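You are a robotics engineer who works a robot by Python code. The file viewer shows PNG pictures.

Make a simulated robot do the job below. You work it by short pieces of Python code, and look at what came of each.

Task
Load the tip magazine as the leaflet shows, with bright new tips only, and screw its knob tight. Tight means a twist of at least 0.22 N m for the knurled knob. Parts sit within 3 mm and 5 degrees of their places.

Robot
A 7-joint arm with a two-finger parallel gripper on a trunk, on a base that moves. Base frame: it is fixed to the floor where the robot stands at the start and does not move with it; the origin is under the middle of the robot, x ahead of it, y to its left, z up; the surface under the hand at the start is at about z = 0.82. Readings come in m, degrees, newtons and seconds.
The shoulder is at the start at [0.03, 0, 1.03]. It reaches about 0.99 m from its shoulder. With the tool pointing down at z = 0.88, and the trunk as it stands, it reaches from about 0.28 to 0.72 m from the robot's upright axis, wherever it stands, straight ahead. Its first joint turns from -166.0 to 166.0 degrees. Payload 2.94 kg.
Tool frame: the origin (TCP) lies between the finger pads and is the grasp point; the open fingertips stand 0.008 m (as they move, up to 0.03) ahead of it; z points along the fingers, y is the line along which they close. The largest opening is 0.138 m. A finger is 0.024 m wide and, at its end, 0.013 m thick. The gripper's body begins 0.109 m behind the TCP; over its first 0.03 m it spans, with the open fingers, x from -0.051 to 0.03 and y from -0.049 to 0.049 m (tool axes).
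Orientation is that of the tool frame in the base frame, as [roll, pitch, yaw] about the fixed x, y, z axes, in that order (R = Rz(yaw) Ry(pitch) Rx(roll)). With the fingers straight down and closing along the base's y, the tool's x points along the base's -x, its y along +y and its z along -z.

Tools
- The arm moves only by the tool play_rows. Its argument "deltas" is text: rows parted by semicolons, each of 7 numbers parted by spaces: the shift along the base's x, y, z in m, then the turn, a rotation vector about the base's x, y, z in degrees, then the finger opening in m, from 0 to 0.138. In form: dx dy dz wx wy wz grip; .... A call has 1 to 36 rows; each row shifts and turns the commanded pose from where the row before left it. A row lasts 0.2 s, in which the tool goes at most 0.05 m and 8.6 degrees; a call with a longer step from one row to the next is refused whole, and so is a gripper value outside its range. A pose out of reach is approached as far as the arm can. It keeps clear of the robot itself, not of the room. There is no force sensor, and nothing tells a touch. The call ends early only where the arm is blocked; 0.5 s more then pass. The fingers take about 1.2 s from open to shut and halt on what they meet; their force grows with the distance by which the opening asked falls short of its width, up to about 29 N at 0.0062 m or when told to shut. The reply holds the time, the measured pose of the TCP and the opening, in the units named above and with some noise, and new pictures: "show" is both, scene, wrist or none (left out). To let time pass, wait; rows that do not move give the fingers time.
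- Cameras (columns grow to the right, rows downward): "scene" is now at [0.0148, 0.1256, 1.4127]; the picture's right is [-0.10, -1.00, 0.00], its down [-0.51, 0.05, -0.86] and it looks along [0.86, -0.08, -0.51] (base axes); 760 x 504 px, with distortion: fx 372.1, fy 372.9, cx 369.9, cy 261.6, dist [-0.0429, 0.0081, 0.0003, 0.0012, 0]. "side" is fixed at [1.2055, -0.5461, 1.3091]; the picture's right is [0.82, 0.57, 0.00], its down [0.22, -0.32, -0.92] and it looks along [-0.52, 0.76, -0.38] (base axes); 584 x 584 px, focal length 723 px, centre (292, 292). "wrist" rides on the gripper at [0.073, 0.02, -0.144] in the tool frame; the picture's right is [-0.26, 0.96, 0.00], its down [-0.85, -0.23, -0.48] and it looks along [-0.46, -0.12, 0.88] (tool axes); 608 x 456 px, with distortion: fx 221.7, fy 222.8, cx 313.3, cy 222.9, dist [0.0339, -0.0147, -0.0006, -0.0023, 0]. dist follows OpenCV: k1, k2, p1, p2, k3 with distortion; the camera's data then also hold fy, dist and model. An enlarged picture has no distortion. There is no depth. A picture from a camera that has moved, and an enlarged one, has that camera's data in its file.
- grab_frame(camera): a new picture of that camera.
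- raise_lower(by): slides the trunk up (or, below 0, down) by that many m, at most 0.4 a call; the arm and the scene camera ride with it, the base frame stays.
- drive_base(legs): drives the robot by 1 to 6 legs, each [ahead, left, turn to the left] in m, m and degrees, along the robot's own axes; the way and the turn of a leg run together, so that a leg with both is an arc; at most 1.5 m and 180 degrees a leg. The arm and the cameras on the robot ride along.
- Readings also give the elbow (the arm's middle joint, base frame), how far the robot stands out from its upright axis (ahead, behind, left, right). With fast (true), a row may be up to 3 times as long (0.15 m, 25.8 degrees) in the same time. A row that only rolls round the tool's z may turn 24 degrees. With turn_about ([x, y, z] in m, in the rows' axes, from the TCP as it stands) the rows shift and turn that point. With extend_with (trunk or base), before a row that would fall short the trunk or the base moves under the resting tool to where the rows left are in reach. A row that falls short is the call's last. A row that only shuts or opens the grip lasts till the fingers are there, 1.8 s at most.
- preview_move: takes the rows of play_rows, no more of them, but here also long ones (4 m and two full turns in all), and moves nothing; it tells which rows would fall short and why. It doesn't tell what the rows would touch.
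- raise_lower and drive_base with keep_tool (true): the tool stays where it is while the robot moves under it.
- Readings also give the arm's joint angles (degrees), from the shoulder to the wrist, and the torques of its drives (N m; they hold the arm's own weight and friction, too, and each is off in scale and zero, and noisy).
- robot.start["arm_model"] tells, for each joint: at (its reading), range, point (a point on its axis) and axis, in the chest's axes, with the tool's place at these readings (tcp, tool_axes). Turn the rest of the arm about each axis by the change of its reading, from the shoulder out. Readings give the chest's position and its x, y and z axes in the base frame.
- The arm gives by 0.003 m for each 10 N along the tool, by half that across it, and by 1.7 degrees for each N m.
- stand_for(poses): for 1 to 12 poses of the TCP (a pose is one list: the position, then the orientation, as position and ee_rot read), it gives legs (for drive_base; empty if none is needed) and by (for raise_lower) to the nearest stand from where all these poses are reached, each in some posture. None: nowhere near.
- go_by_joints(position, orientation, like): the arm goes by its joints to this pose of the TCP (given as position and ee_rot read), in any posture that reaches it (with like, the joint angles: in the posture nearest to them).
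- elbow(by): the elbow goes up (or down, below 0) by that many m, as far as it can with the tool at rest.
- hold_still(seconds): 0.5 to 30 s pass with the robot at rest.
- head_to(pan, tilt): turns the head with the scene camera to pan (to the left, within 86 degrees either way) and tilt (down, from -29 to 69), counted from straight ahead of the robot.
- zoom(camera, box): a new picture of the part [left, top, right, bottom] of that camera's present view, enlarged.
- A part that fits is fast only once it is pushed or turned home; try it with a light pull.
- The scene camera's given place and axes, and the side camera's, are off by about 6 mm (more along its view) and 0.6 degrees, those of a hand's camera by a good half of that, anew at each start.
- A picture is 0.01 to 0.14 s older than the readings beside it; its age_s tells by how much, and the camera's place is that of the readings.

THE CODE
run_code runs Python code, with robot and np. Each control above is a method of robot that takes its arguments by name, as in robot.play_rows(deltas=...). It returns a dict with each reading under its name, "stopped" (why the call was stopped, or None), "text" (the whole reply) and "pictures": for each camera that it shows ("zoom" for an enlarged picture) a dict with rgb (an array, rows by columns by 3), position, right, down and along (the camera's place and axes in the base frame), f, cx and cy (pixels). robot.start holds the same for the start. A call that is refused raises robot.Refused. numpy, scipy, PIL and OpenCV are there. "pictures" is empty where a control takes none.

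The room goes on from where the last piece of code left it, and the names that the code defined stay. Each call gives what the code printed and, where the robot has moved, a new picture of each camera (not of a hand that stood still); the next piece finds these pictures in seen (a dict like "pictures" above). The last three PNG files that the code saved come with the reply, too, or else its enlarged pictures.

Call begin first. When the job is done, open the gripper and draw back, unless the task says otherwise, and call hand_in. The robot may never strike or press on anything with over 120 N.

Request:
begin()

```text
The code runs in /workdir/runs/start0.
time_s: 0.0
position: [0.4292, 0.0518, 1.0966]
ee_rot: [180.0, 0.0, 180.0]
gripper_width: 0.1381
joint angles: [-10.3, 2.7, -3.1, 95.8, 0.2, 81.5, 7.2]
joint torques: [-1.36, -11.12, 0.8, -8.31, 0.01, 0.05, -0.32]
elbow: [0.0802, 0.0085, 1.3868]
trunk travel left (down, up): [-0.25, 0.204]
robot x, y, heading: [0.0011, -0.0005, -0.2]
stands out: [0.48, 0.283, 0.283, 0.283]
chest position: [0.0013, 0.0008, 1.0299]
chest axes: [[1.0, 0.0, 0.0], [0.0, 1.0, 0.0], [0.0, 0.0, 1.0]]
head pan, tilt: [-5.6, 30.5]
at 0 s; pictures: scene, wrist, side
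```

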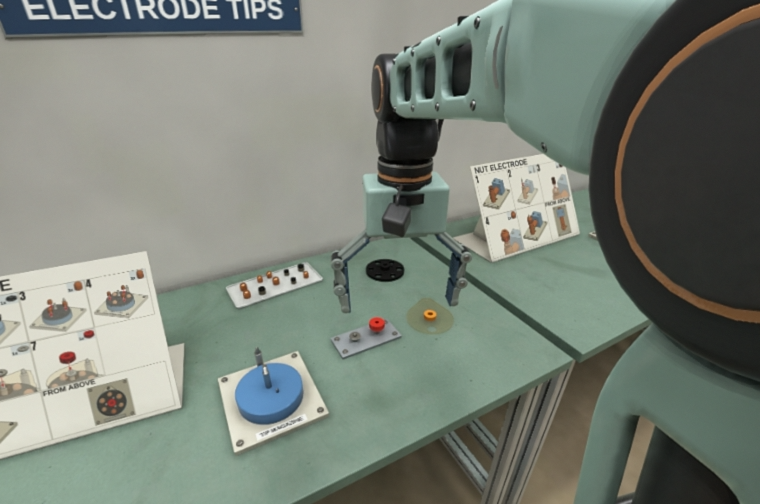

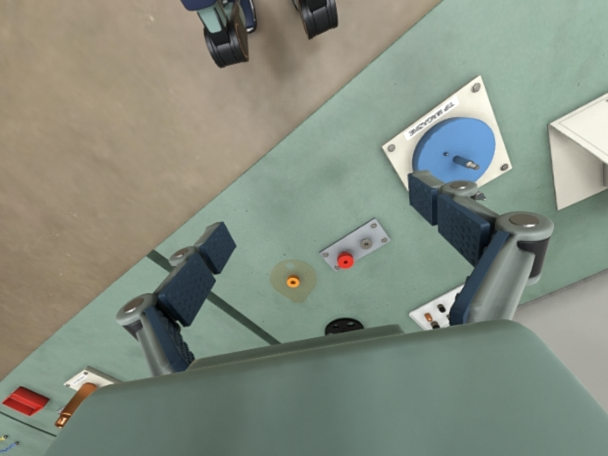

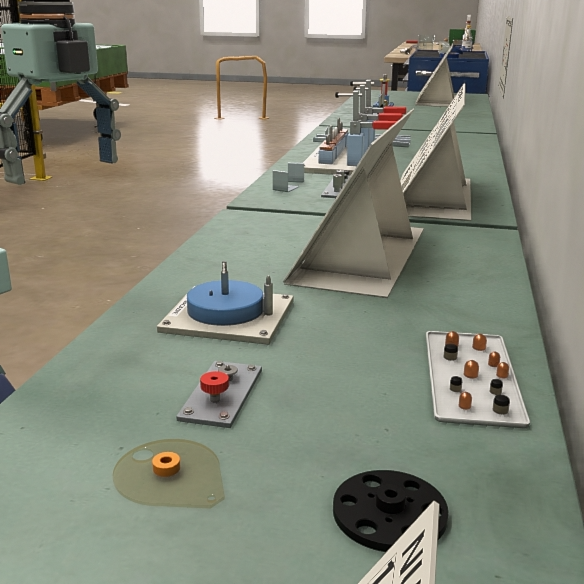

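```python
from PIL import Image
print(robot.start.keys())
print(robot.start['arm_model'])
r=robot.head_to(pan=30,tilt=38)
print(r['text'])
p=r['pictures']['scene']
print({k:v for k,v in p.items() if k!='rgb'})
Image.fromarray(p['rgb']).save('a.png')
```

```text
dict_keys(['stopped', 'text', 'time_s', 'position', 'ee_rot', 'gripper_width', 'joint angles', 'joint torques', 'elbow', 'trunk travel left (down, up)', 'robot x, y, heading', 'stands out', 'chest position', 'chest axes', 'head pan, tilt', 'pictures', 'arm_model'])
{'at': [-10.33, 2.73, -3.11, 95.76, 0.17, 81.5, 7.21], 'range': [[-164.0, 164.0], [-84.0, 118.0], [-147.0, 147.0], [2.0, 147.0], [-164.0, 164.0], [-115.0, 115.0], [-172.0, 172.0]], 'point': [[0.03, 0.0, -0.14], [0.03, 0.0, 0.0], [0.0351, 0.0009, 0.1079], [0.0807, 0.0074, 0.358], [0.1956, 0.022, 0.3753], [0.4292, 0.0515, 0.3402], [0.4292, 0.0515, 0.2702]], 'axis': [[0.0, 0.0, -1.0], [-0.1793, 0.9838, 0.0], [0.0468, 0.0085, 0.9989], [-0.1258, 0.9921, -0.0026], [0.9812, 0.124, -0.1475], [-0.1253, 0.9921, 0.0004], [0.0003, 0.0004, -1.0]], 'slides': [False, False, False, False, False, False, False], 'tcp': [0.4292, 0.0516, 0.0682], 'tool_axes': [[-1.0, 0.0002, -0.0003], [0.0002, 1.0, 0.0004], [0.0003, 0.0004, -1.0]]}
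time_s: 1.4
position: [0.4292, 0.0518, 1.0966]
ee_rot: [180.0, 0.0, 180.0]
gripper_width: 0.1381
joint angles: [-10.3, 2.7, -3.1, 95.8, 0.2, 81.5, 7.2]
joint torques: [-0.86, -11.43, 0.1, -8.43, -0.03, 0.05, -0.31]
elbow: [0.0802, 0.0085, 1.3868]
trunk travel left (down, up): [-0.25, 0.204]
robot x, y, heading: [0.0011, -0.0005, -0.2]
stands out: [0.48, 0.283, 0.29, 0.283]
chest position: [0.0013, 0.0008, 1.0299]
chest axes: [[1.0, 0.0, 0.0], [0.0, 1.0, 0.0], [0.0, 0.0, 1.0]]
head pan, tilt: [30.1, 38.1]
{'position': array([-1.4000e-03,  1.8050e-01,  1.4004e+00]), 'right': array([ 0.5011, -0.8654,  0.    ]), 'down': array([-0.5337, -0.309 , -0.7872]), 'along': array([ 0.6812,  0.3945, -0.6167]), 'f': 372.1, 'cx': 369.9, 'cy': 261.6, 'fy': 372.9, 'dist': array([-0.0429,  0.0081,  0.0003,  0.0012,  0.    ]), 'model': 'radial', 'age_s': 0.034}
at 1 s; pictures: scene, wrist, side, a.png
```

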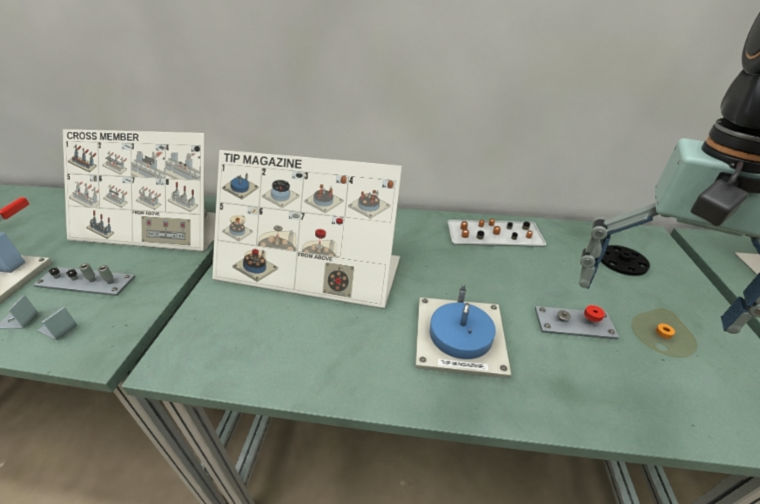

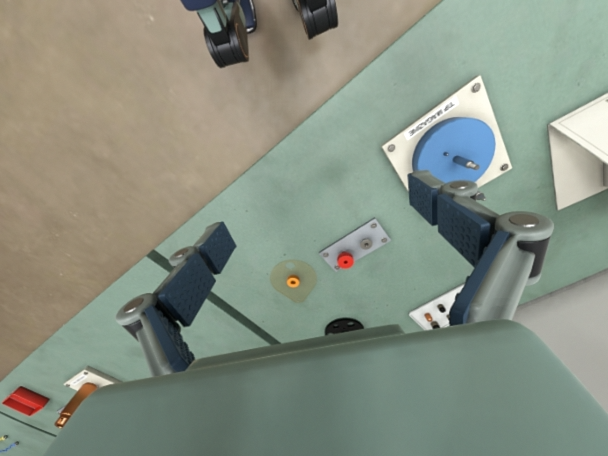

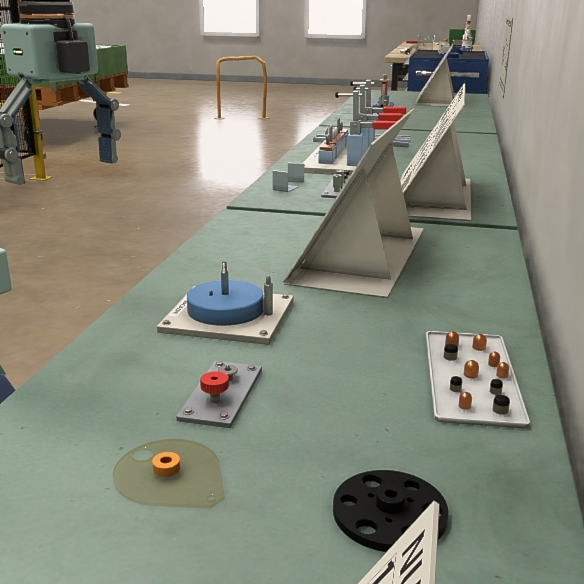

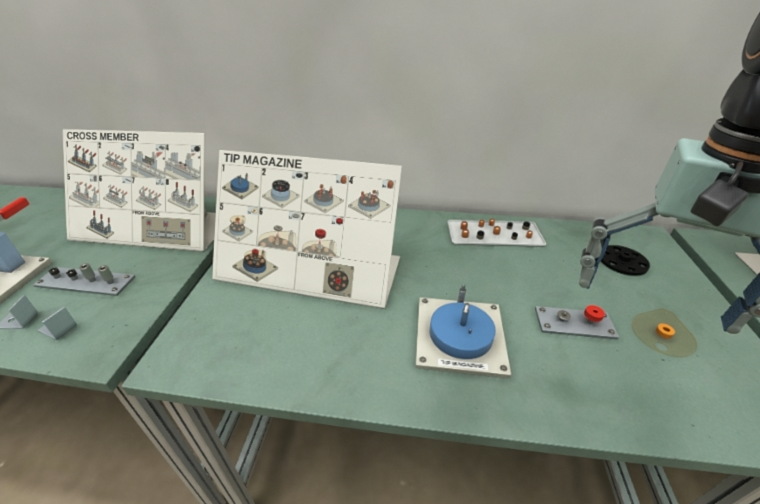

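```python
def zoom(cam,box,name=None):
    r=robot.zoom(camera=cam,box=[int(b) for b in box])
    p=r['pictures']['zoom']
    if name: Image.fromarray(p['rgb']).save(name)
    return p
p=zoom('scene',[205,140,415,315],'z1.png'); print(p['rgb'].shape,{k:v for k,v in p.items() if k!='rgb'})
zoom('scene',[215,160,310,255],'z2.png')
zoom('scene',[300,165,400,260],'z3.png')
```

```text
(505, 760, 3) {'position': array([-1.4000e-03,  1.8050e-01,  1.4004e+00]), 'right': array([ 0.5011, -0.8654,  0.    ]), 'down': array([-0.5337, -0.309 , -0.7872]), 'along': array([ 0.6812,  0.3945, -0.6167]), 'f': 1061.8, 'cx': 554.1, 'cy': 351.0, 'age_s': 0.034}
at 1 s; pictures: z1.png, z2.png, z3.png
```

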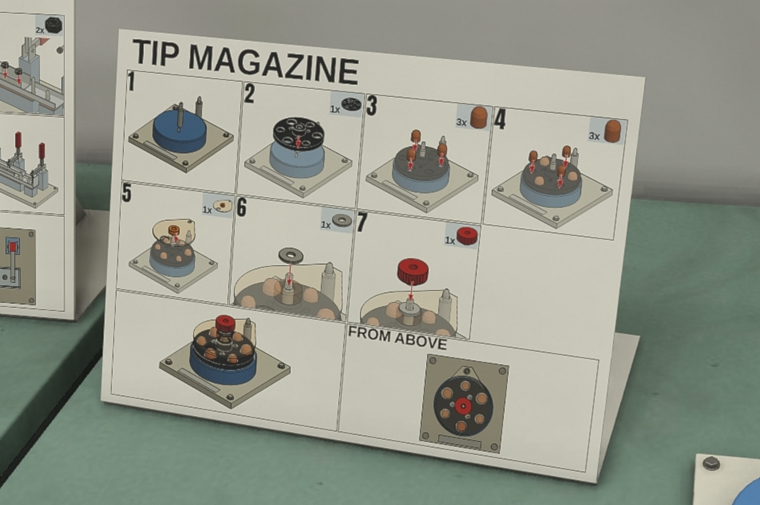

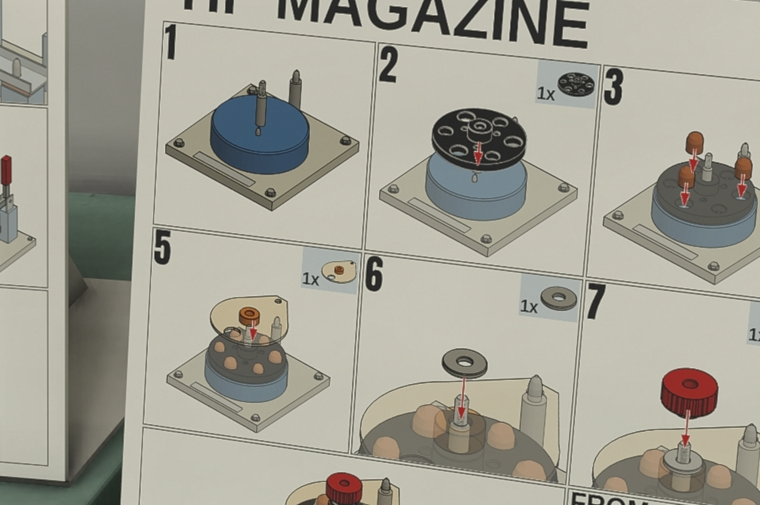

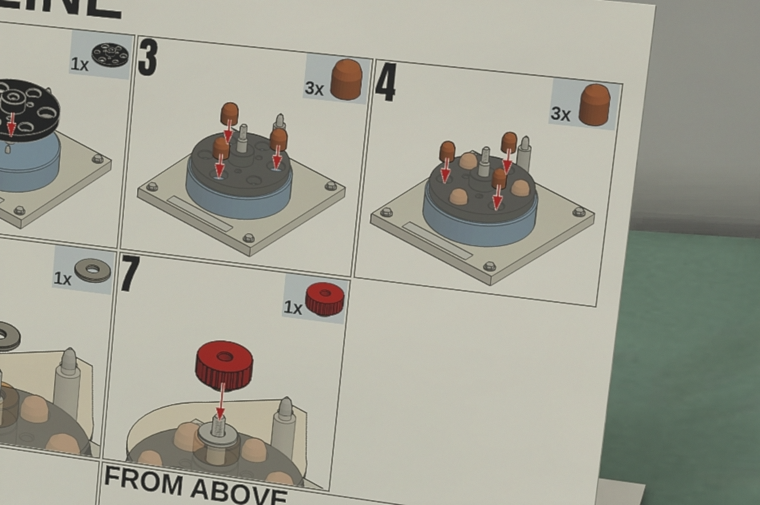

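```python
zoom('scene',[315,255,365,303],'z1.png')
zoom('scene',[225,240,290,288],'z2.png')
zoom('scene',[255,170,315,210],'z3.png')
```

```text
at 1 s; pictures: z1.png, z2.png, z3.png
```

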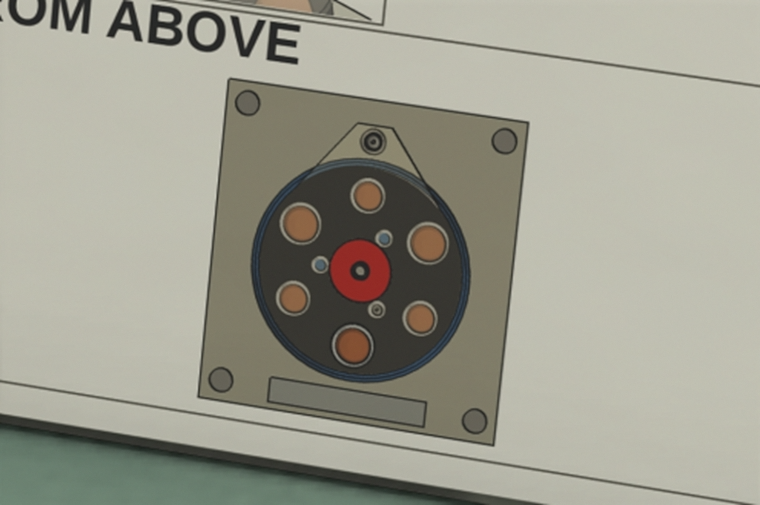

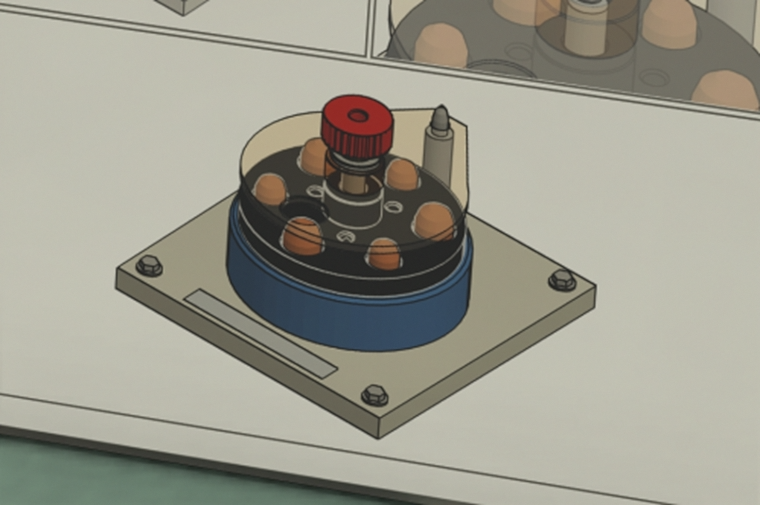

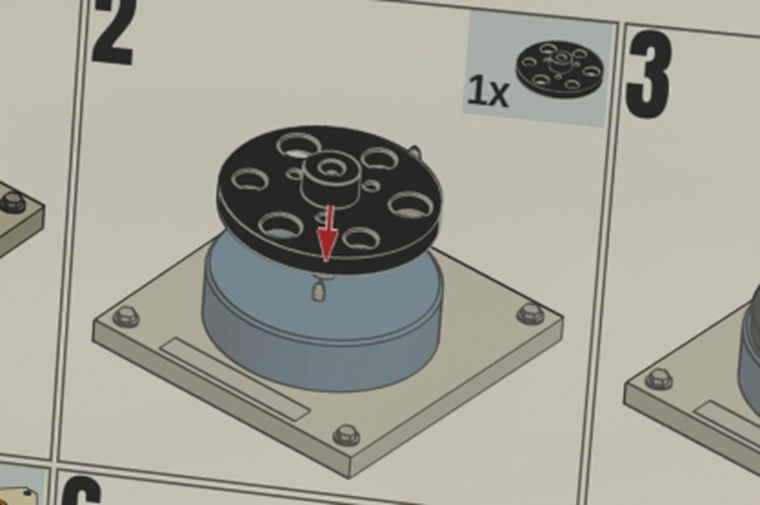

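```python
zoom('side',[415,315,545,435],'z1.png')
zoom('side',[320,450,460,565],'z2.png')
zoom('side',[150,240,300,350],'z3.png')
```

```text
at 1 s; pictures: z1.png, z2.png, z3.png
```

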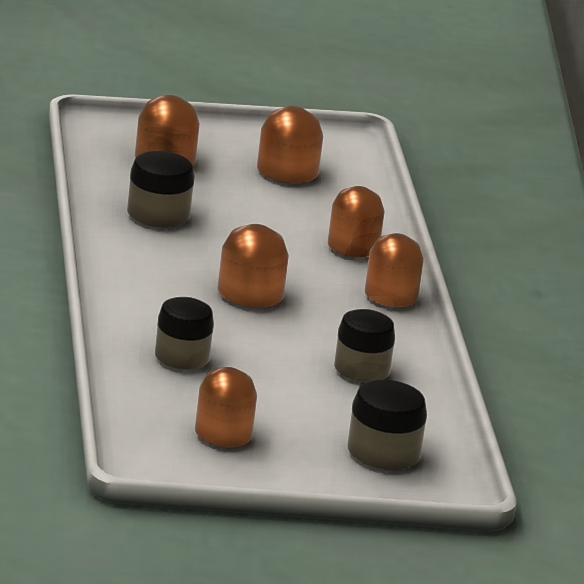

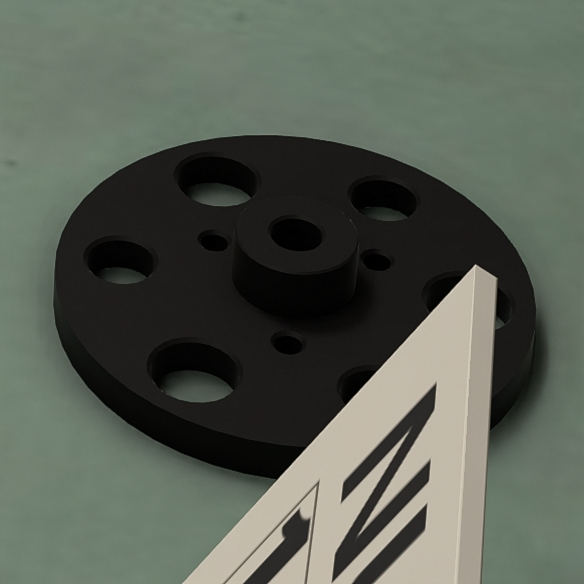

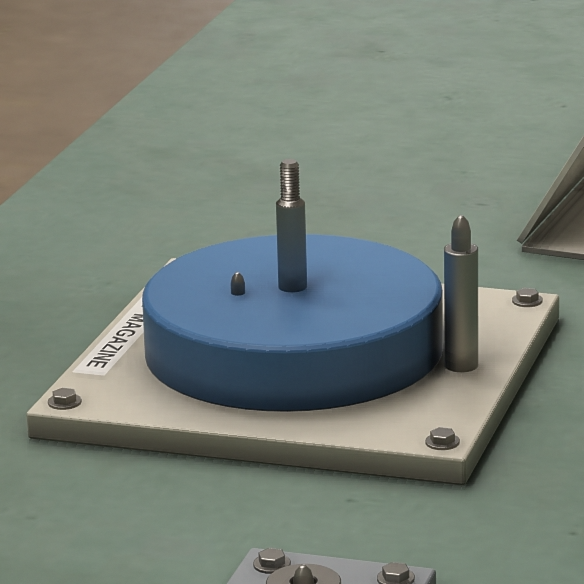

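```python
zoom('side',[105,420,235,520],'z1.png')
zoom('side',[170,345,270,435],'z2.png')
zoom('scene',[410,275,520,385],'z3.png')
```

```text
at 1 s; pictures: z1.png, z2.png, z3.png
```

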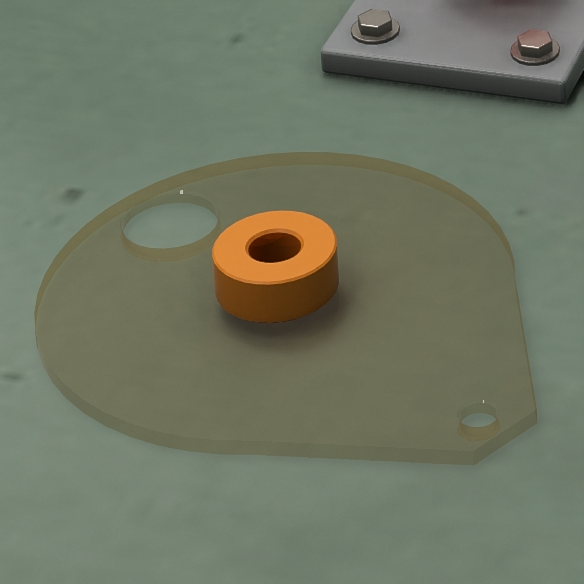

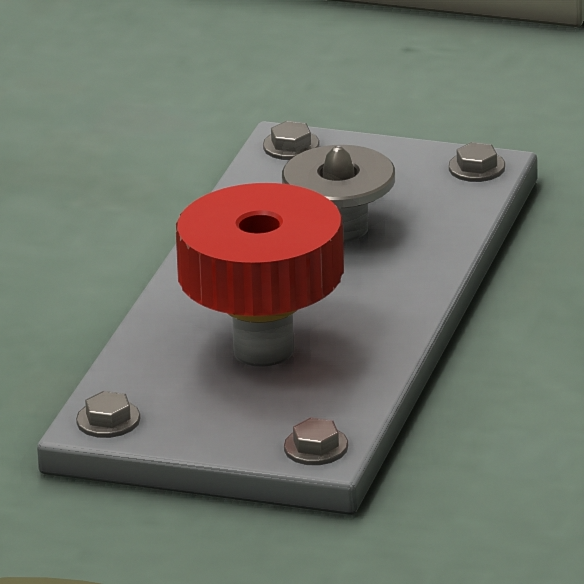

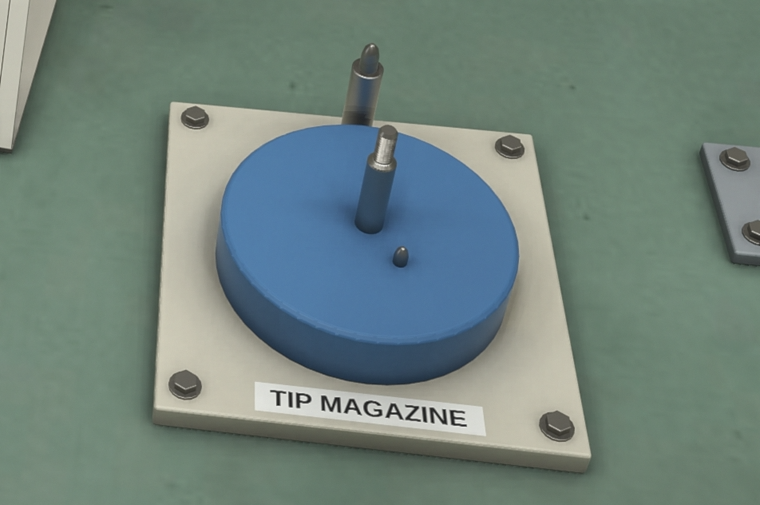

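```python
import cv2, time
from scipy.spatial.transform import Rotation as Rot
from scipy.optimize import least_squares
np.set_printoptions(precision=4,suppress=True,linewidth=150)
def camR(p):
    R=np.array([p['right'],p['down'],p['along']],float).T
    U,S,Vt=np.linalg.svd(R); return U@Vt
def ray(p,uv):
    u,v=uv
    fy=p.get('fy',p['f'])
    if p.get('dist') is not None:
        K=np.array([[p['f'],0,p['cx']],[0,fy,p['cy']],[0,0,1]])
        x,y=cv2.undistortPoints(np.array([[[u,v]]],float),K,np.array(p['dist'],float))[0,0]
    else:
        x,y=(u-p['cx'])/p['f'],(v-p['cy'])/fy
    d=camR(p)@np.array([x,y,1.]); return np.array(p['position'],float),d/np.linalg.norm(d)
def onz(p,uv,z):
    o,d=ray(p,uv); return o+d*(z-o[2])/d[2]
def proj(p,X):
    X=np.atleast_2d(np.array(X,float))
    Xc=(X-np.array(p['position']))@camR(p)
    fy=p.get('fy',p['f'])
    K=np.array([[p['f'],0,p['cx']],[0,fy,p['cy']],[0,0,1]])
    d=np.array(p['dist'],float) if p.get('dist') is not None else np.zeros(5)
    uv,_=cv2.projectPoints(Xc,np.zeros(3),np.zeros(3),K,d)
    return uv[:,0,:]
def tri(obs):
    A=np.zeros((3,3));b=np.zeros(3)
    for p,uv in obs:
        o,d=ray(p,uv);M=np.eye(3)-np.outer(d,d);A+=M;b+=M@o
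    X=np.linalg.solve(A,b)
    return X,[np.linalg.norm(np.cross(X-ray(p,uv)[0],ray(p,uv)[1])) for p,uv in obs]
sc=seen['scene'];sd=seen['side'];wr=seen['wrist']
print({k:v for k,v in wr.items() if k!='rgb'})
print({k:v for k,v in sd.items() if k!='rgb'})
for n,a,b,c in [('spindle top',(467,306),(224,262),(478,166)),('post top',(463,286),(268,276),None),('knob',(594,311),(214,378),(345,262)),('washer',(564,314),(228,370),(366,243)),('cover',(666,329),(166,459),(293,282)),('disc',(625,256),(390,492),None),('tip',(465,231),(452,338),None),('tip',(530,234),(465,398),None)]:
    obs=[(sc,a),(sd,b)]+([(wr,c)] if c else [])
    print(n,tri(obs))
for uv in [(120,388),(440,437),(755,472)]: print('edge',onz(sc,uv,0.82))
for uv in [(213,279),(385,307),(400,257)]: print('leaf',onz(sc,uv,0.82))
print('wall',onz(sc,(430,210),0.82),onz(sc,(660,224),0.82))
```

```text
{'position': array([0.3571, 0.0714, 1.2423]), 'right': array([0.2621, 0.965 , 0.0019]), 'down': array([ 0.8482, -0.2314,  0.4765]), 'along': array([ 0.4602, -0.1232, -0.8792]), 'f': 221.7, 'cx': 313.3, 'cy': 222.9, 'fy': 222.8, 'dist': array([ 0.0339, -0.0147, -0.0006, -0.0023,  0.    ]), 'model': 'radial', 'age_s': 0.05}
{'position': array([ 1.2055, -0.5461,  1.3091]), 'right': array([0.8246, 0.5656, 0.    ]), 'down': array([ 0.217 , -0.3164, -0.9235]), 'along': array([-0.5224,  0.7615, -0.3836]), 'f': 722.7, 'cx': 292.0, 'cy': 292.0, 'age_s': 0.099}
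spindle top (array([0.5058, 0.2768, 0.916 ]), [np.float64(0.007341656803062132), np.float64(0.004282283742519228), np.float64(0.007405345257431076)])
post top (array([0.5793, 0.2994, 0.8986]), [np.float64(0.0009762879561516401), np.float64(0.0009762879561515232)])
knob (array([0.6727, 0.0552, 0.8621]), [np.float64(0.0065148565598607076), np.float64(0.0016900574526306346), np.float64(0.006330852503535411)])
washer (array([0.6513, 0.1069, 0.8445]), [np.float64(0.009234269462344126), np.float64(0.002891586092331037), np.float64(0.009168484077719552)])
cover (array([ 0.7185, -0.0815,  0.8391]), [np.float64(0.0084064876853245), np.float64(0.001514535442888313), np.float64(0.007990989219641805)])
disc (array([ 0.9518, -0.0054,  0.8469]), [np.float64(0.0015788495693714038), np.float64(0.0015788495693713615)])
tip (array([0.8594, 0.379 , 0.8403]), [np.float64(0.003372381409697978), np.float64(0.003372381409698006)])
tip (array([0.9405, 0.2233, 0.8398]), [np.float64(0.00028655164652070754), np.float64(0.00028655164652041854)])
edge [0.0969 0.7566 0.82  ]
edge [0.305  0.2293 0.82  ]
edge [ 0.4862 -0.2074  0.82  ]
leaf [0.3918 0.8448 0.82  ]
leaf [0.5171 0.4425 0.82  ]
leaf [0.695  0.4944 0.82  ]
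wall [0.9548 0.5205 0.82  ] [ 1.2298 -0.1047  0.82  ]
at 1 s; pictures: none, as the robot has not moved
```

```python
r=robot.head_to(pan=20,tilt=69); Image.fromarray(r['pictures']['scene']['rgb']).save('z1.png'); pA=r['pictures']['scene']
r=robot.head_to(pan=80,tilt=55); Image.fromarray(r['pictures']['scene']['rgb']).save('z2.png'); pB=r['pictures']['scene']
r=robot.head_to(pan=-40,tilt=55); pC=r['pictures']['scene']
for poses in ([[0.95,0,0.85,180,0,180]],[[0.94,0.22,0.84,180,0,180]],[[0.94,0.22,0.84,180,0,180],[0.51,0.28,0.9,180,0,180]]):
    try: print(robot.stand_for(poses=poses)['text'])
    except Exception as e: print(e)
```

```text
legs: [[0.45, 0.0, 0.0], [0.0, 0.0, 30.0]]
by: -0.2
legs: [[0.45, 0.0, 0.0], [0.0, 0.0, 30.0]]
by: -0.2
legs: [[0.45, 0.0, 0.0], [0.0, 0.0, 30.0]]
by: -0.2
at 7 s; pictures: scene, wrist, side, z1.png, z2.png
```

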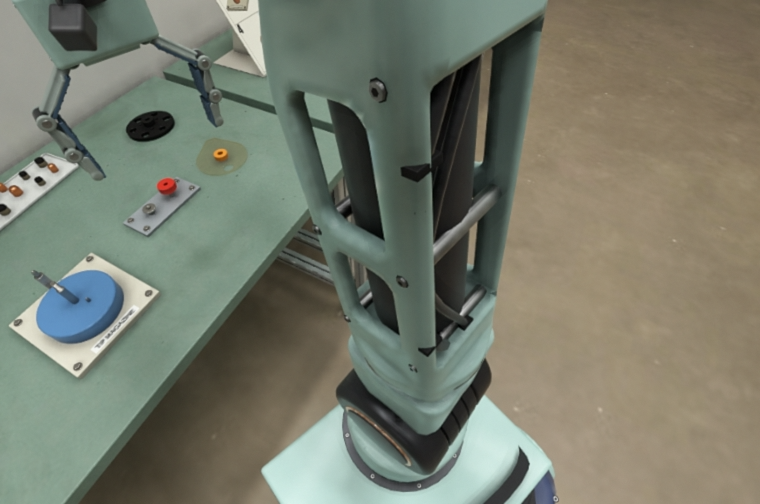

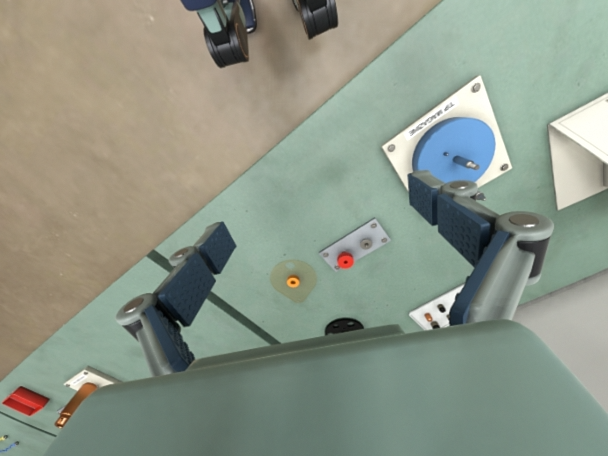

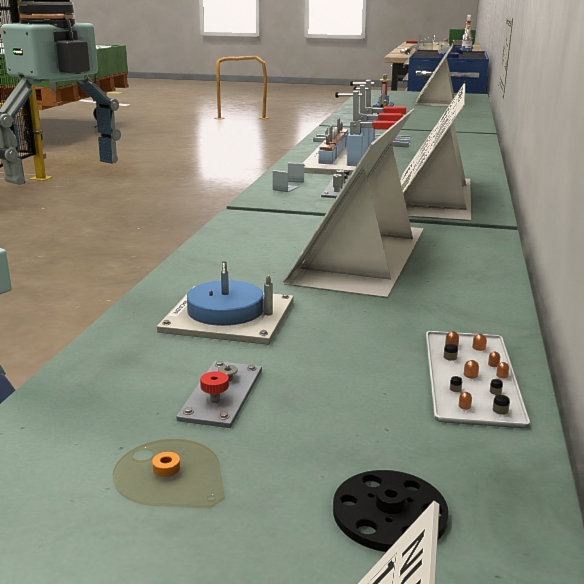

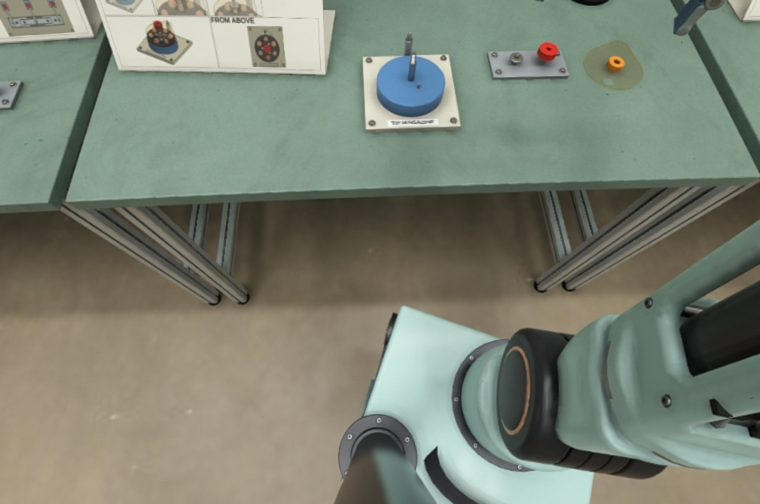

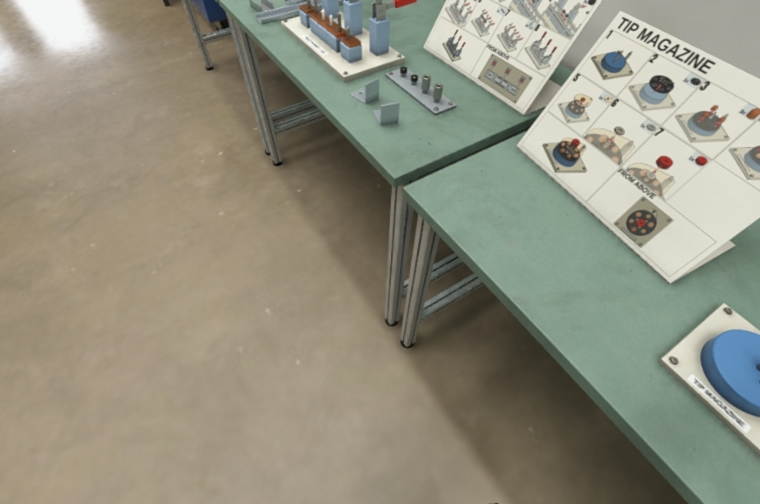

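```python
for uv in [(243,298),(541,287)]: print('leg',onz(pA,uv,0.0))
for uv in [(66,203),(400,191),(757,177)]: print('edge',onz(pA,uv,0.82))
for z in (0.8,0.85,0.89): print('corner',onz(pA,(403,307),z), onz(pC,(262,470),z))
class S: pass
st=S()
def upd(r):
    st.r=r; st.p=np.array(r['position'],float); st.R=Rot.from_euler('xyz',r['ee_rot'],degrees=True); st.w=r['gripper_width']; st.q=np.array(r['joint angles']); st.tau=np.array(r['joint torques'])
    return r
def brief():
    r=st.r
    print('t',r['time_s'],'pos',r['position'],'rot',r['ee_rot'],'w',r['gripper_width'],'q',r['joint angles'],'stopped',r['stopped'])
upd(robot.hold_still(seconds=0.5))
st.cp=st.p.copy(); st.cR=Rot.from_euler('xyz',[180,0,180],degrees=True); st.g=0.138
def rows_to(p0,R0,p1,R1,g,v=0.04,w=7.5):
    d=np.array(p1)-p0; rv=(R1*R0.inv()).as_rotvec(degrees=True)
    n=int(max(1,np.ceil(np.linalg.norm(d)/v),np.ceil(np.linalg.norm(rv)/w)))
    return [list(d/n)+list(rv/n)+[g] for i in range(n)]
def fmt(rows): return '; '.join(' '.join('%.6f'%x for x in r) for r in rows)
def play(rows,**kw):
    for i in range(0,len(rows),36):
        part=rows[i:i+36]
        r=upd(robot.play_rows(deltas=fmt(part),show='none',**kw))
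        for x in part:
            st.cp=st.cp+np.array(x[:3]); st.cR=Rot.from_rotvec(x[3:6],degrees=True)*st.cR; st.g=x[6]
        if r['stopped']:
            print('STOPPED',r['text']); st.cp=st.p.copy(); st.cR=st.R
            raise RuntimeError('stopped')
    return r
def go(p=None,R=None,g=None,v=0.04,w=7.5,**kw):
    p=st.cp if p is None else np.array(p,float); R=st.cR if R is None else R; g=st.g if g is None else g
    return play(rows_to(st.cp,st.cR,p,R,g,v,w),**kw)
def down(yaw): # yaw 0 = start orientation
    return Rot.from_euler('z',yaw,degrees=True)*Rot.from_euler('xyz',[180,0,180],degrees=True)
print(robot.preview_move(deltas='0 0 0 0 0 150 0.138')['text'])
go(R=down(150)); brief()
```

```text
leg [0.166  0.7377 0.    ]
leg [ 0.5967 -0.3189  0.    ]
edge [0.0941 0.7518 0.82  ]
edge [0.3077 0.2223 0.82  ]
edge [ 0.5579 -0.3648  0.82  ]
corner [0.1254 0.1555 0.8   ] [0.1144 0.1654 0.8   ]
corner [0.1119 0.1554 0.85  ] [0.1025 0.1586 0.85  ]
corner [0.1011 0.1554 0.89  ] [0.093  0.1531 0.89  ]
every row is in reach
t 11.8 pos [0.4296, 0.0518, 1.0969] rot [-179.9, 0.1, -30.0] w 0.1381 q [-6.0, 2.8, 1.3, 95.6, 0.1, 81.6, -142.7] stopped None
at 12 s; pictures: scene, wrist, side
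```

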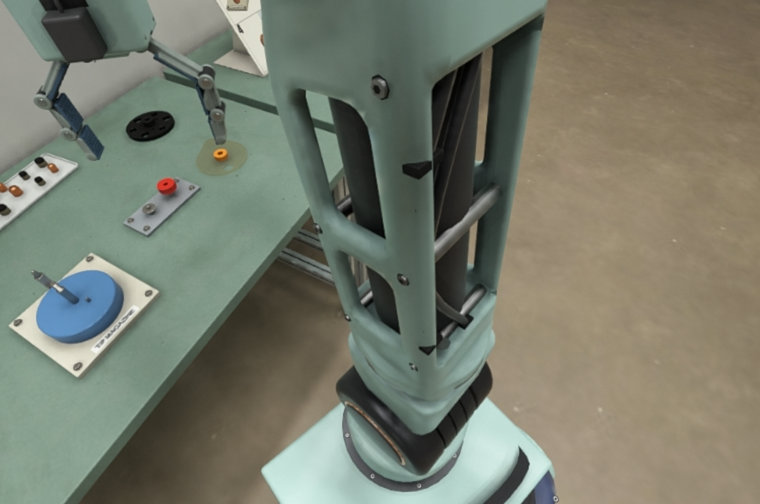

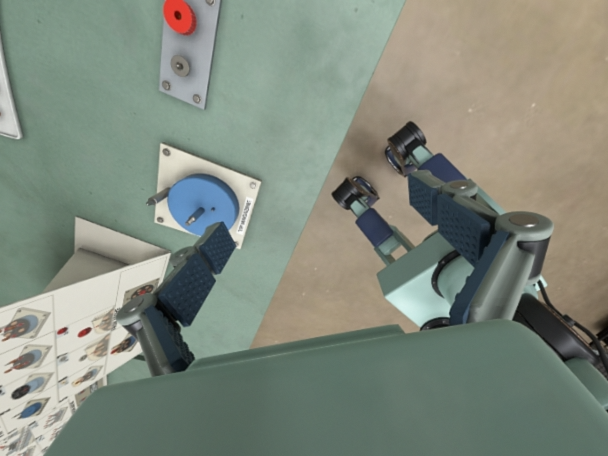

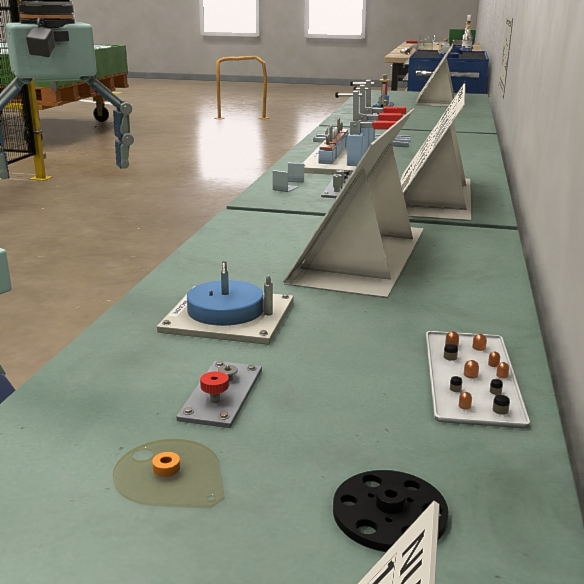

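```python
Rt=Rot.from_euler('y',25,degrees=True)*down(170)
print(Rt.apply([0,0,1]))
print(robot.preview_move(deltas=fmt(rows_to(st.cp,st.cR,[0.43,0.03,1.08],Rt,0.138)))['text'])
go([0.43,0.03,1.08],Rt); brief()
p=zoom('wrist',[200,0,608,330],'z1.png')
```

```text
[-0.4226 -0.     -0.9063]
every row is in reach
t 13.4 pos [0.4301, 0.0299, 1.0813] rot [175.3, 24.6, -11.1] w 0.1381 q [-2.0, 21.7, 2.0, 77.9, 0.8, 105.5, -166.1] stopped None
at 13 s; pictures: scene, wrist, side, z1.png
```

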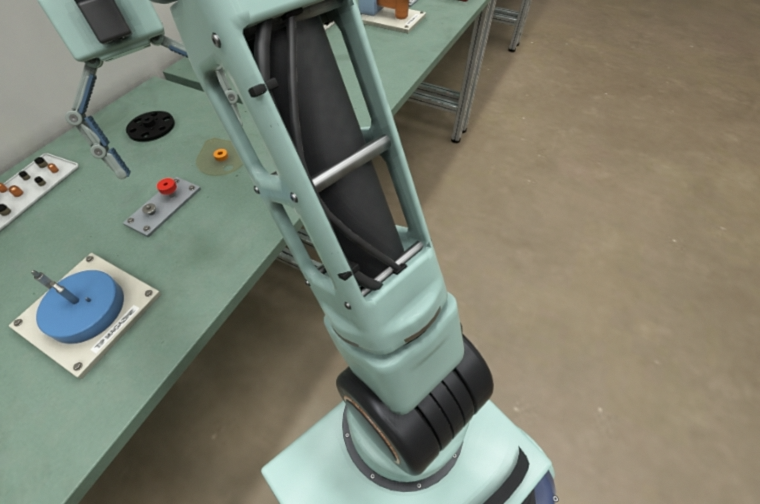

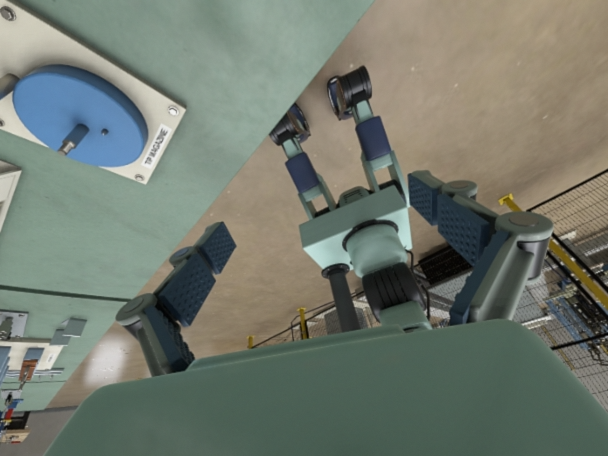

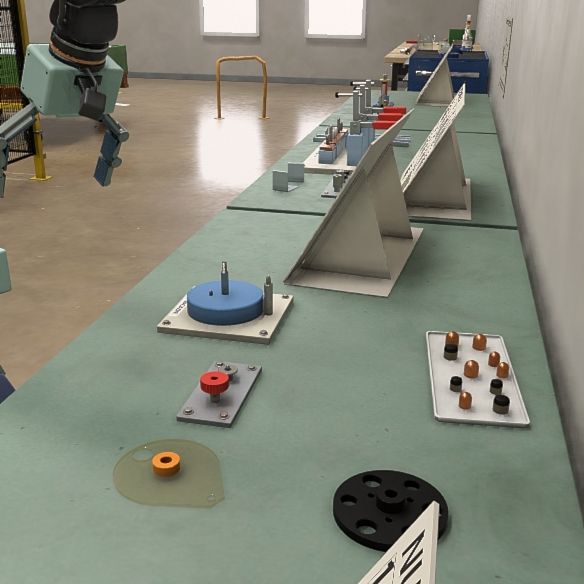

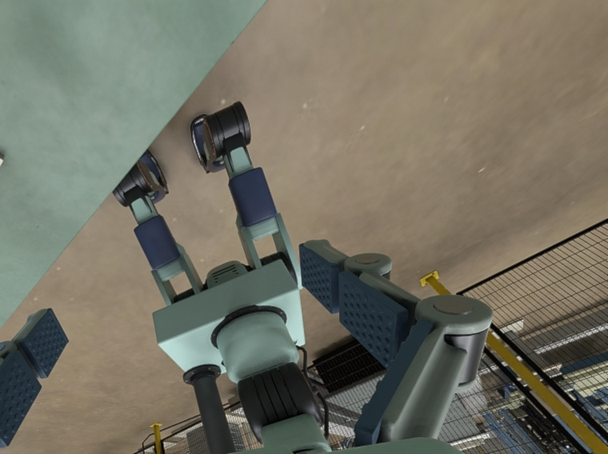

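```python
w2=seen['wrist']
X,e=tri([(w2,(302,248)),(pA,(403,307)),(pC,(262,470))]);print(X,e)
def onx(p,uv,x):
    o,d=ray(p,uv); return o+d*(x-o[0])/d[0]
for uv in [(407,207),(300,226),(398,185)]: print(onx(w2,uv,X[0]))
zoom('wrist',[255,55,435,275],'z1.png')
r=robot.head_to(pan=60,tilt=69)
```

```text
[0.1003 0.1569 0.8795] [np.float64(0.003853126375510566), np.float64(0.0038328108036929133), np.float64(0.005139004792712326)]
[ 0.1003 -0.108   0.8809]
[0.1003 0.1554 0.81  ]
[ 0.1003 -0.1167  0.8107]
at 16 s; pictures: scene, wrist, side, z1.png
```

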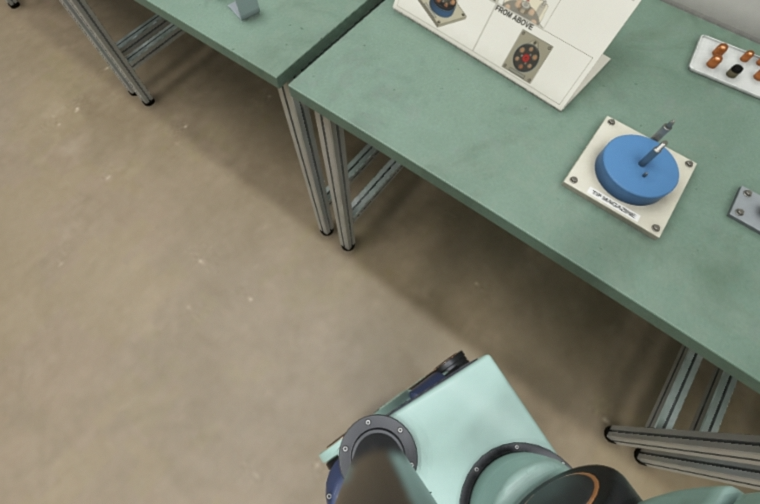

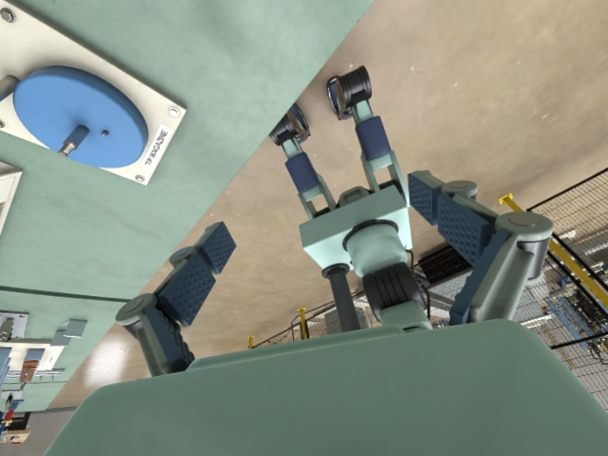

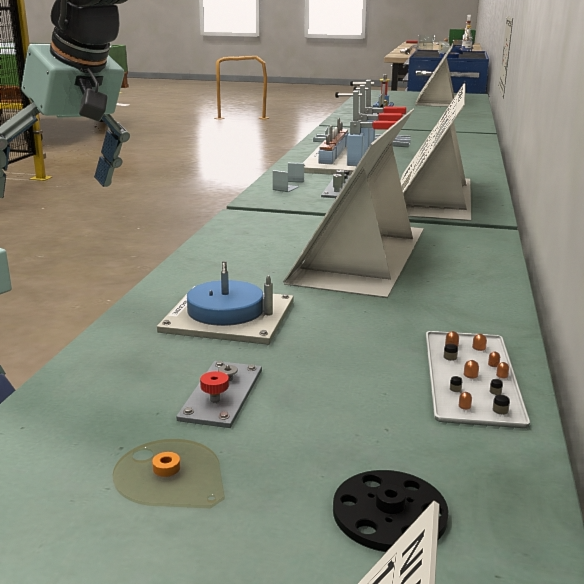

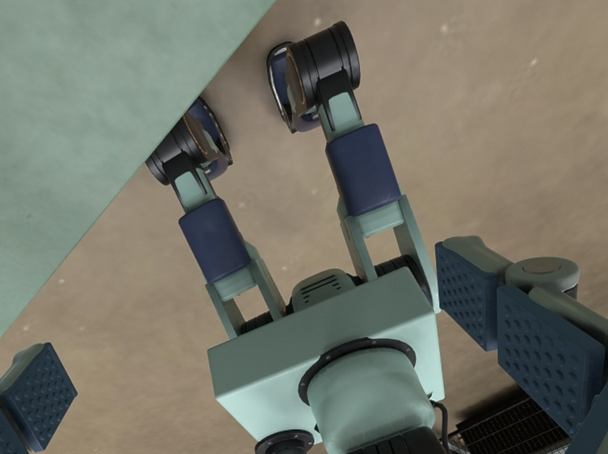

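```python
go([0.42,0.0,1.10],down(0)); brief()
TH=22.5
nv=np.array([np.cos(np.radians(TH)),np.sin(np.radians(TH)),0]); tv=np.array([-nv[1],nv[0],0])
def B(n,t,z): return nv*n+tv*t+np.array([0,0,z])
def toB(X): return np.array([X@nv,X@tv,X[2]])
r=upd(robot.drive_base(legs=[[0,0,22.7],[0.0,-0.11,0],[0.14,0,0]])); print(r['text'])
r=robot.head_to(pan=0,tilt=69)
```

```text
t 20.5 pos [0.4202, 0.0002, 1.1028] rot [-179.7, 0.2, 179.8] w 0.1381 q [-10.7, 0.8, -10.7, 97.3, -0.1, 81.8, 0.2] stopped None
time_s: 24.5
position: [0.559, 0.1154, 1.1025]
ee_rot: [179.9, 0.0, -157.0]
gripper_width: 0.1381
joint angles: [-10.5, 1.0, -10.8, 97.1, 0.3, 82.0, -0.4]
joint torques: [-1.56, -10.96, 0.74, -8.36, 0.06, 0.04, -0.28]
elbow: [0.2346, -0.0218, 1.3891]
trunk travel left (down, up): [-0.25, 0.204]
robot x, y, heading: [0.1704, -0.0499, 22.8]
stands out: [0.473, 0.283, 0.283, 0.283]
chest position: [0.1696, -0.0498, 1.0292]
chest axes: [[0.9212, 0.3892, -0.0001], [-0.3892, 0.9212, 0.0], [0.0001, 0.0, 1.0]]
head pan, tilt: [59.9, 68.8]
at 26 s; pictures: scene, wrist, side
```

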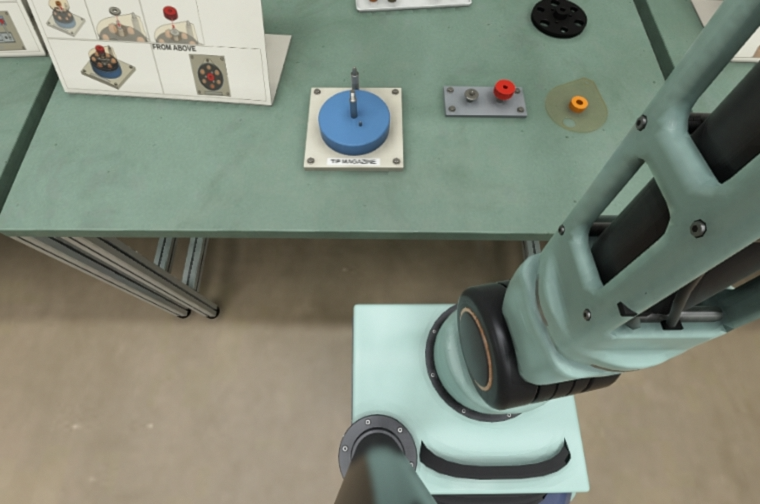

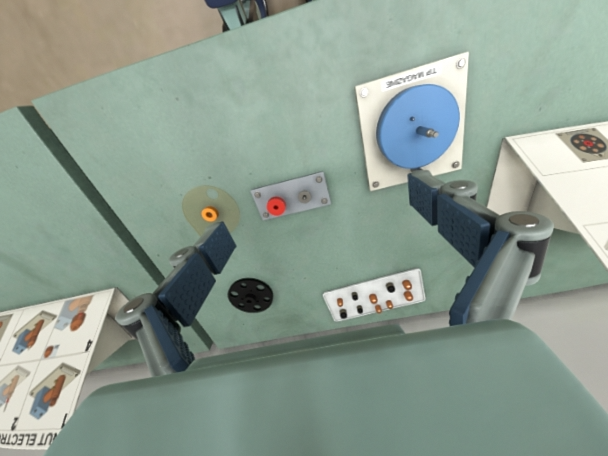

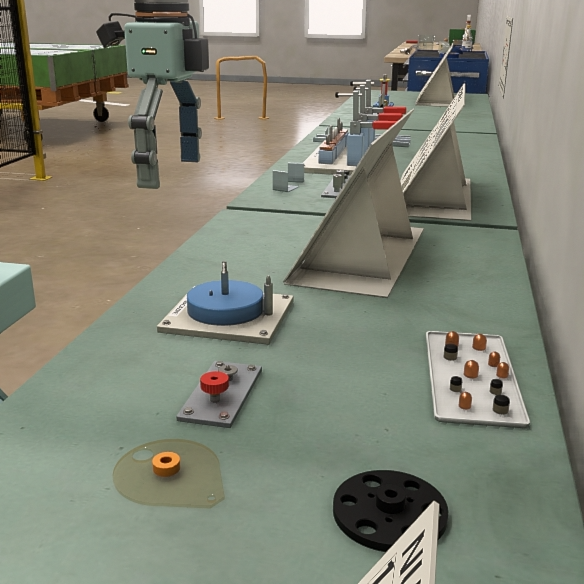

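```python
sc2=seen['scene'];w3=seen['wrist']
for uv in [(5,231),(350,232),(550,233)]: print('edge',toB(onz(sc2,uv,0.82)))
for uv in [(354,305),(455,304)]: print('plate',toB(onz(sc2,uv,0.88)))
for uv in [(33,99),(205,41),(310,3)]: print('edge w',toB(onz(w3,uv,0.82)))
for n,a,b in [('disc',(250,297),(390,492)),('tip',(408,285),(452,338)),('tip',(409,296),(479,340)),('tip',(340,302),(465,398)),('knob',(276,207),(214,378)),('cover',(209,215),(166,459)),('spindle',(435,134),(224,262))]:
    X,e=tri([(w3,a),(sd,b)]); print(n,toB(X),np.round(e,4))
print(toB(np.array([0.1704,-0.0499,0])))
```

```text
edge [0.3756 0.6379 0.82  ]
edge [0.376  0.0584 0.82  ]
edge [ 0.3772 -0.2648  0.82  ]
plate [0.2404 0.0464 0.88  ]
plate [ 0.2428 -0.0875  0.88  ]
edge w [ 0.3683 -0.5372  0.82  ]
edge w [ 0.372  -0.2259  0.82  ]
edge w [ 0.371  -0.0627  0.82  ]
disc [ 0.8742 -0.3563  0.8348] [0.0045 0.0045]
tip [0.9376 0.0382 0.8288] [0.0003 0.0003]
tip [0.9768 0.0384 0.8291] [0.0007 0.0007]
tip [ 0.9541 -0.1384  0.8294] [0.0016 0.0016]
knob [ 0.641  -0.2027  0.8581] [0.0016 0.0016]
cover [ 0.6315 -0.3475  0.8357] [0.0011 0.0011]
spindle [0.573  0.0676 0.9109] [0.0027 0.0027]
[ 0.1383 -0.1113  0.    ]
at 26 s; pictures: none, as the robot has not moved
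```

```python
r=upd(robot.drive_base(legs=[[0.055,0,0]])); print(r['stopped'],r['robot x, y, heading'])
r=upd(robot.drive_base(legs=[[0.035,0,0]])); print(r['text'])
st.cp=st.p.copy(); st.cR=down(r['robot x, y, heading'][2]+0.2)
```

```text
None [0.22, -0.0283, 22.8]
time_s: 28.4
position: [0.6405, 0.1496, 1.101]
ee_rot: [179.9, 0.0, -157.0]
gripper_width: 0.1381
joint angles: [-10.5, 1.0, -10.8, 97.1, 0.3, 82.0, -0.4]
joint torques: [-1.39, -10.99, 0.35, -8.48, -0.02, 0.04, -0.36]
elbow: [0.3167, 0.0106, 1.3896]
trunk travel left (down, up): [-0.25, 0.204]
robot x, y, heading: [0.2542, -0.0133, 22.9]
stands out: [0.473, 0.283, 0.283, 0.283]
chest position: [0.2522, -0.0147, 1.0291]
chest axes: [[0.9212, 0.3892, -0.0001], [-0.3892, 0.9212, 0.0], [0.0001, 0.0001, 1.0]]
head pan, tilt: [0.0, 68.8]
at 28 s; pictures: scene, wrist, side
```

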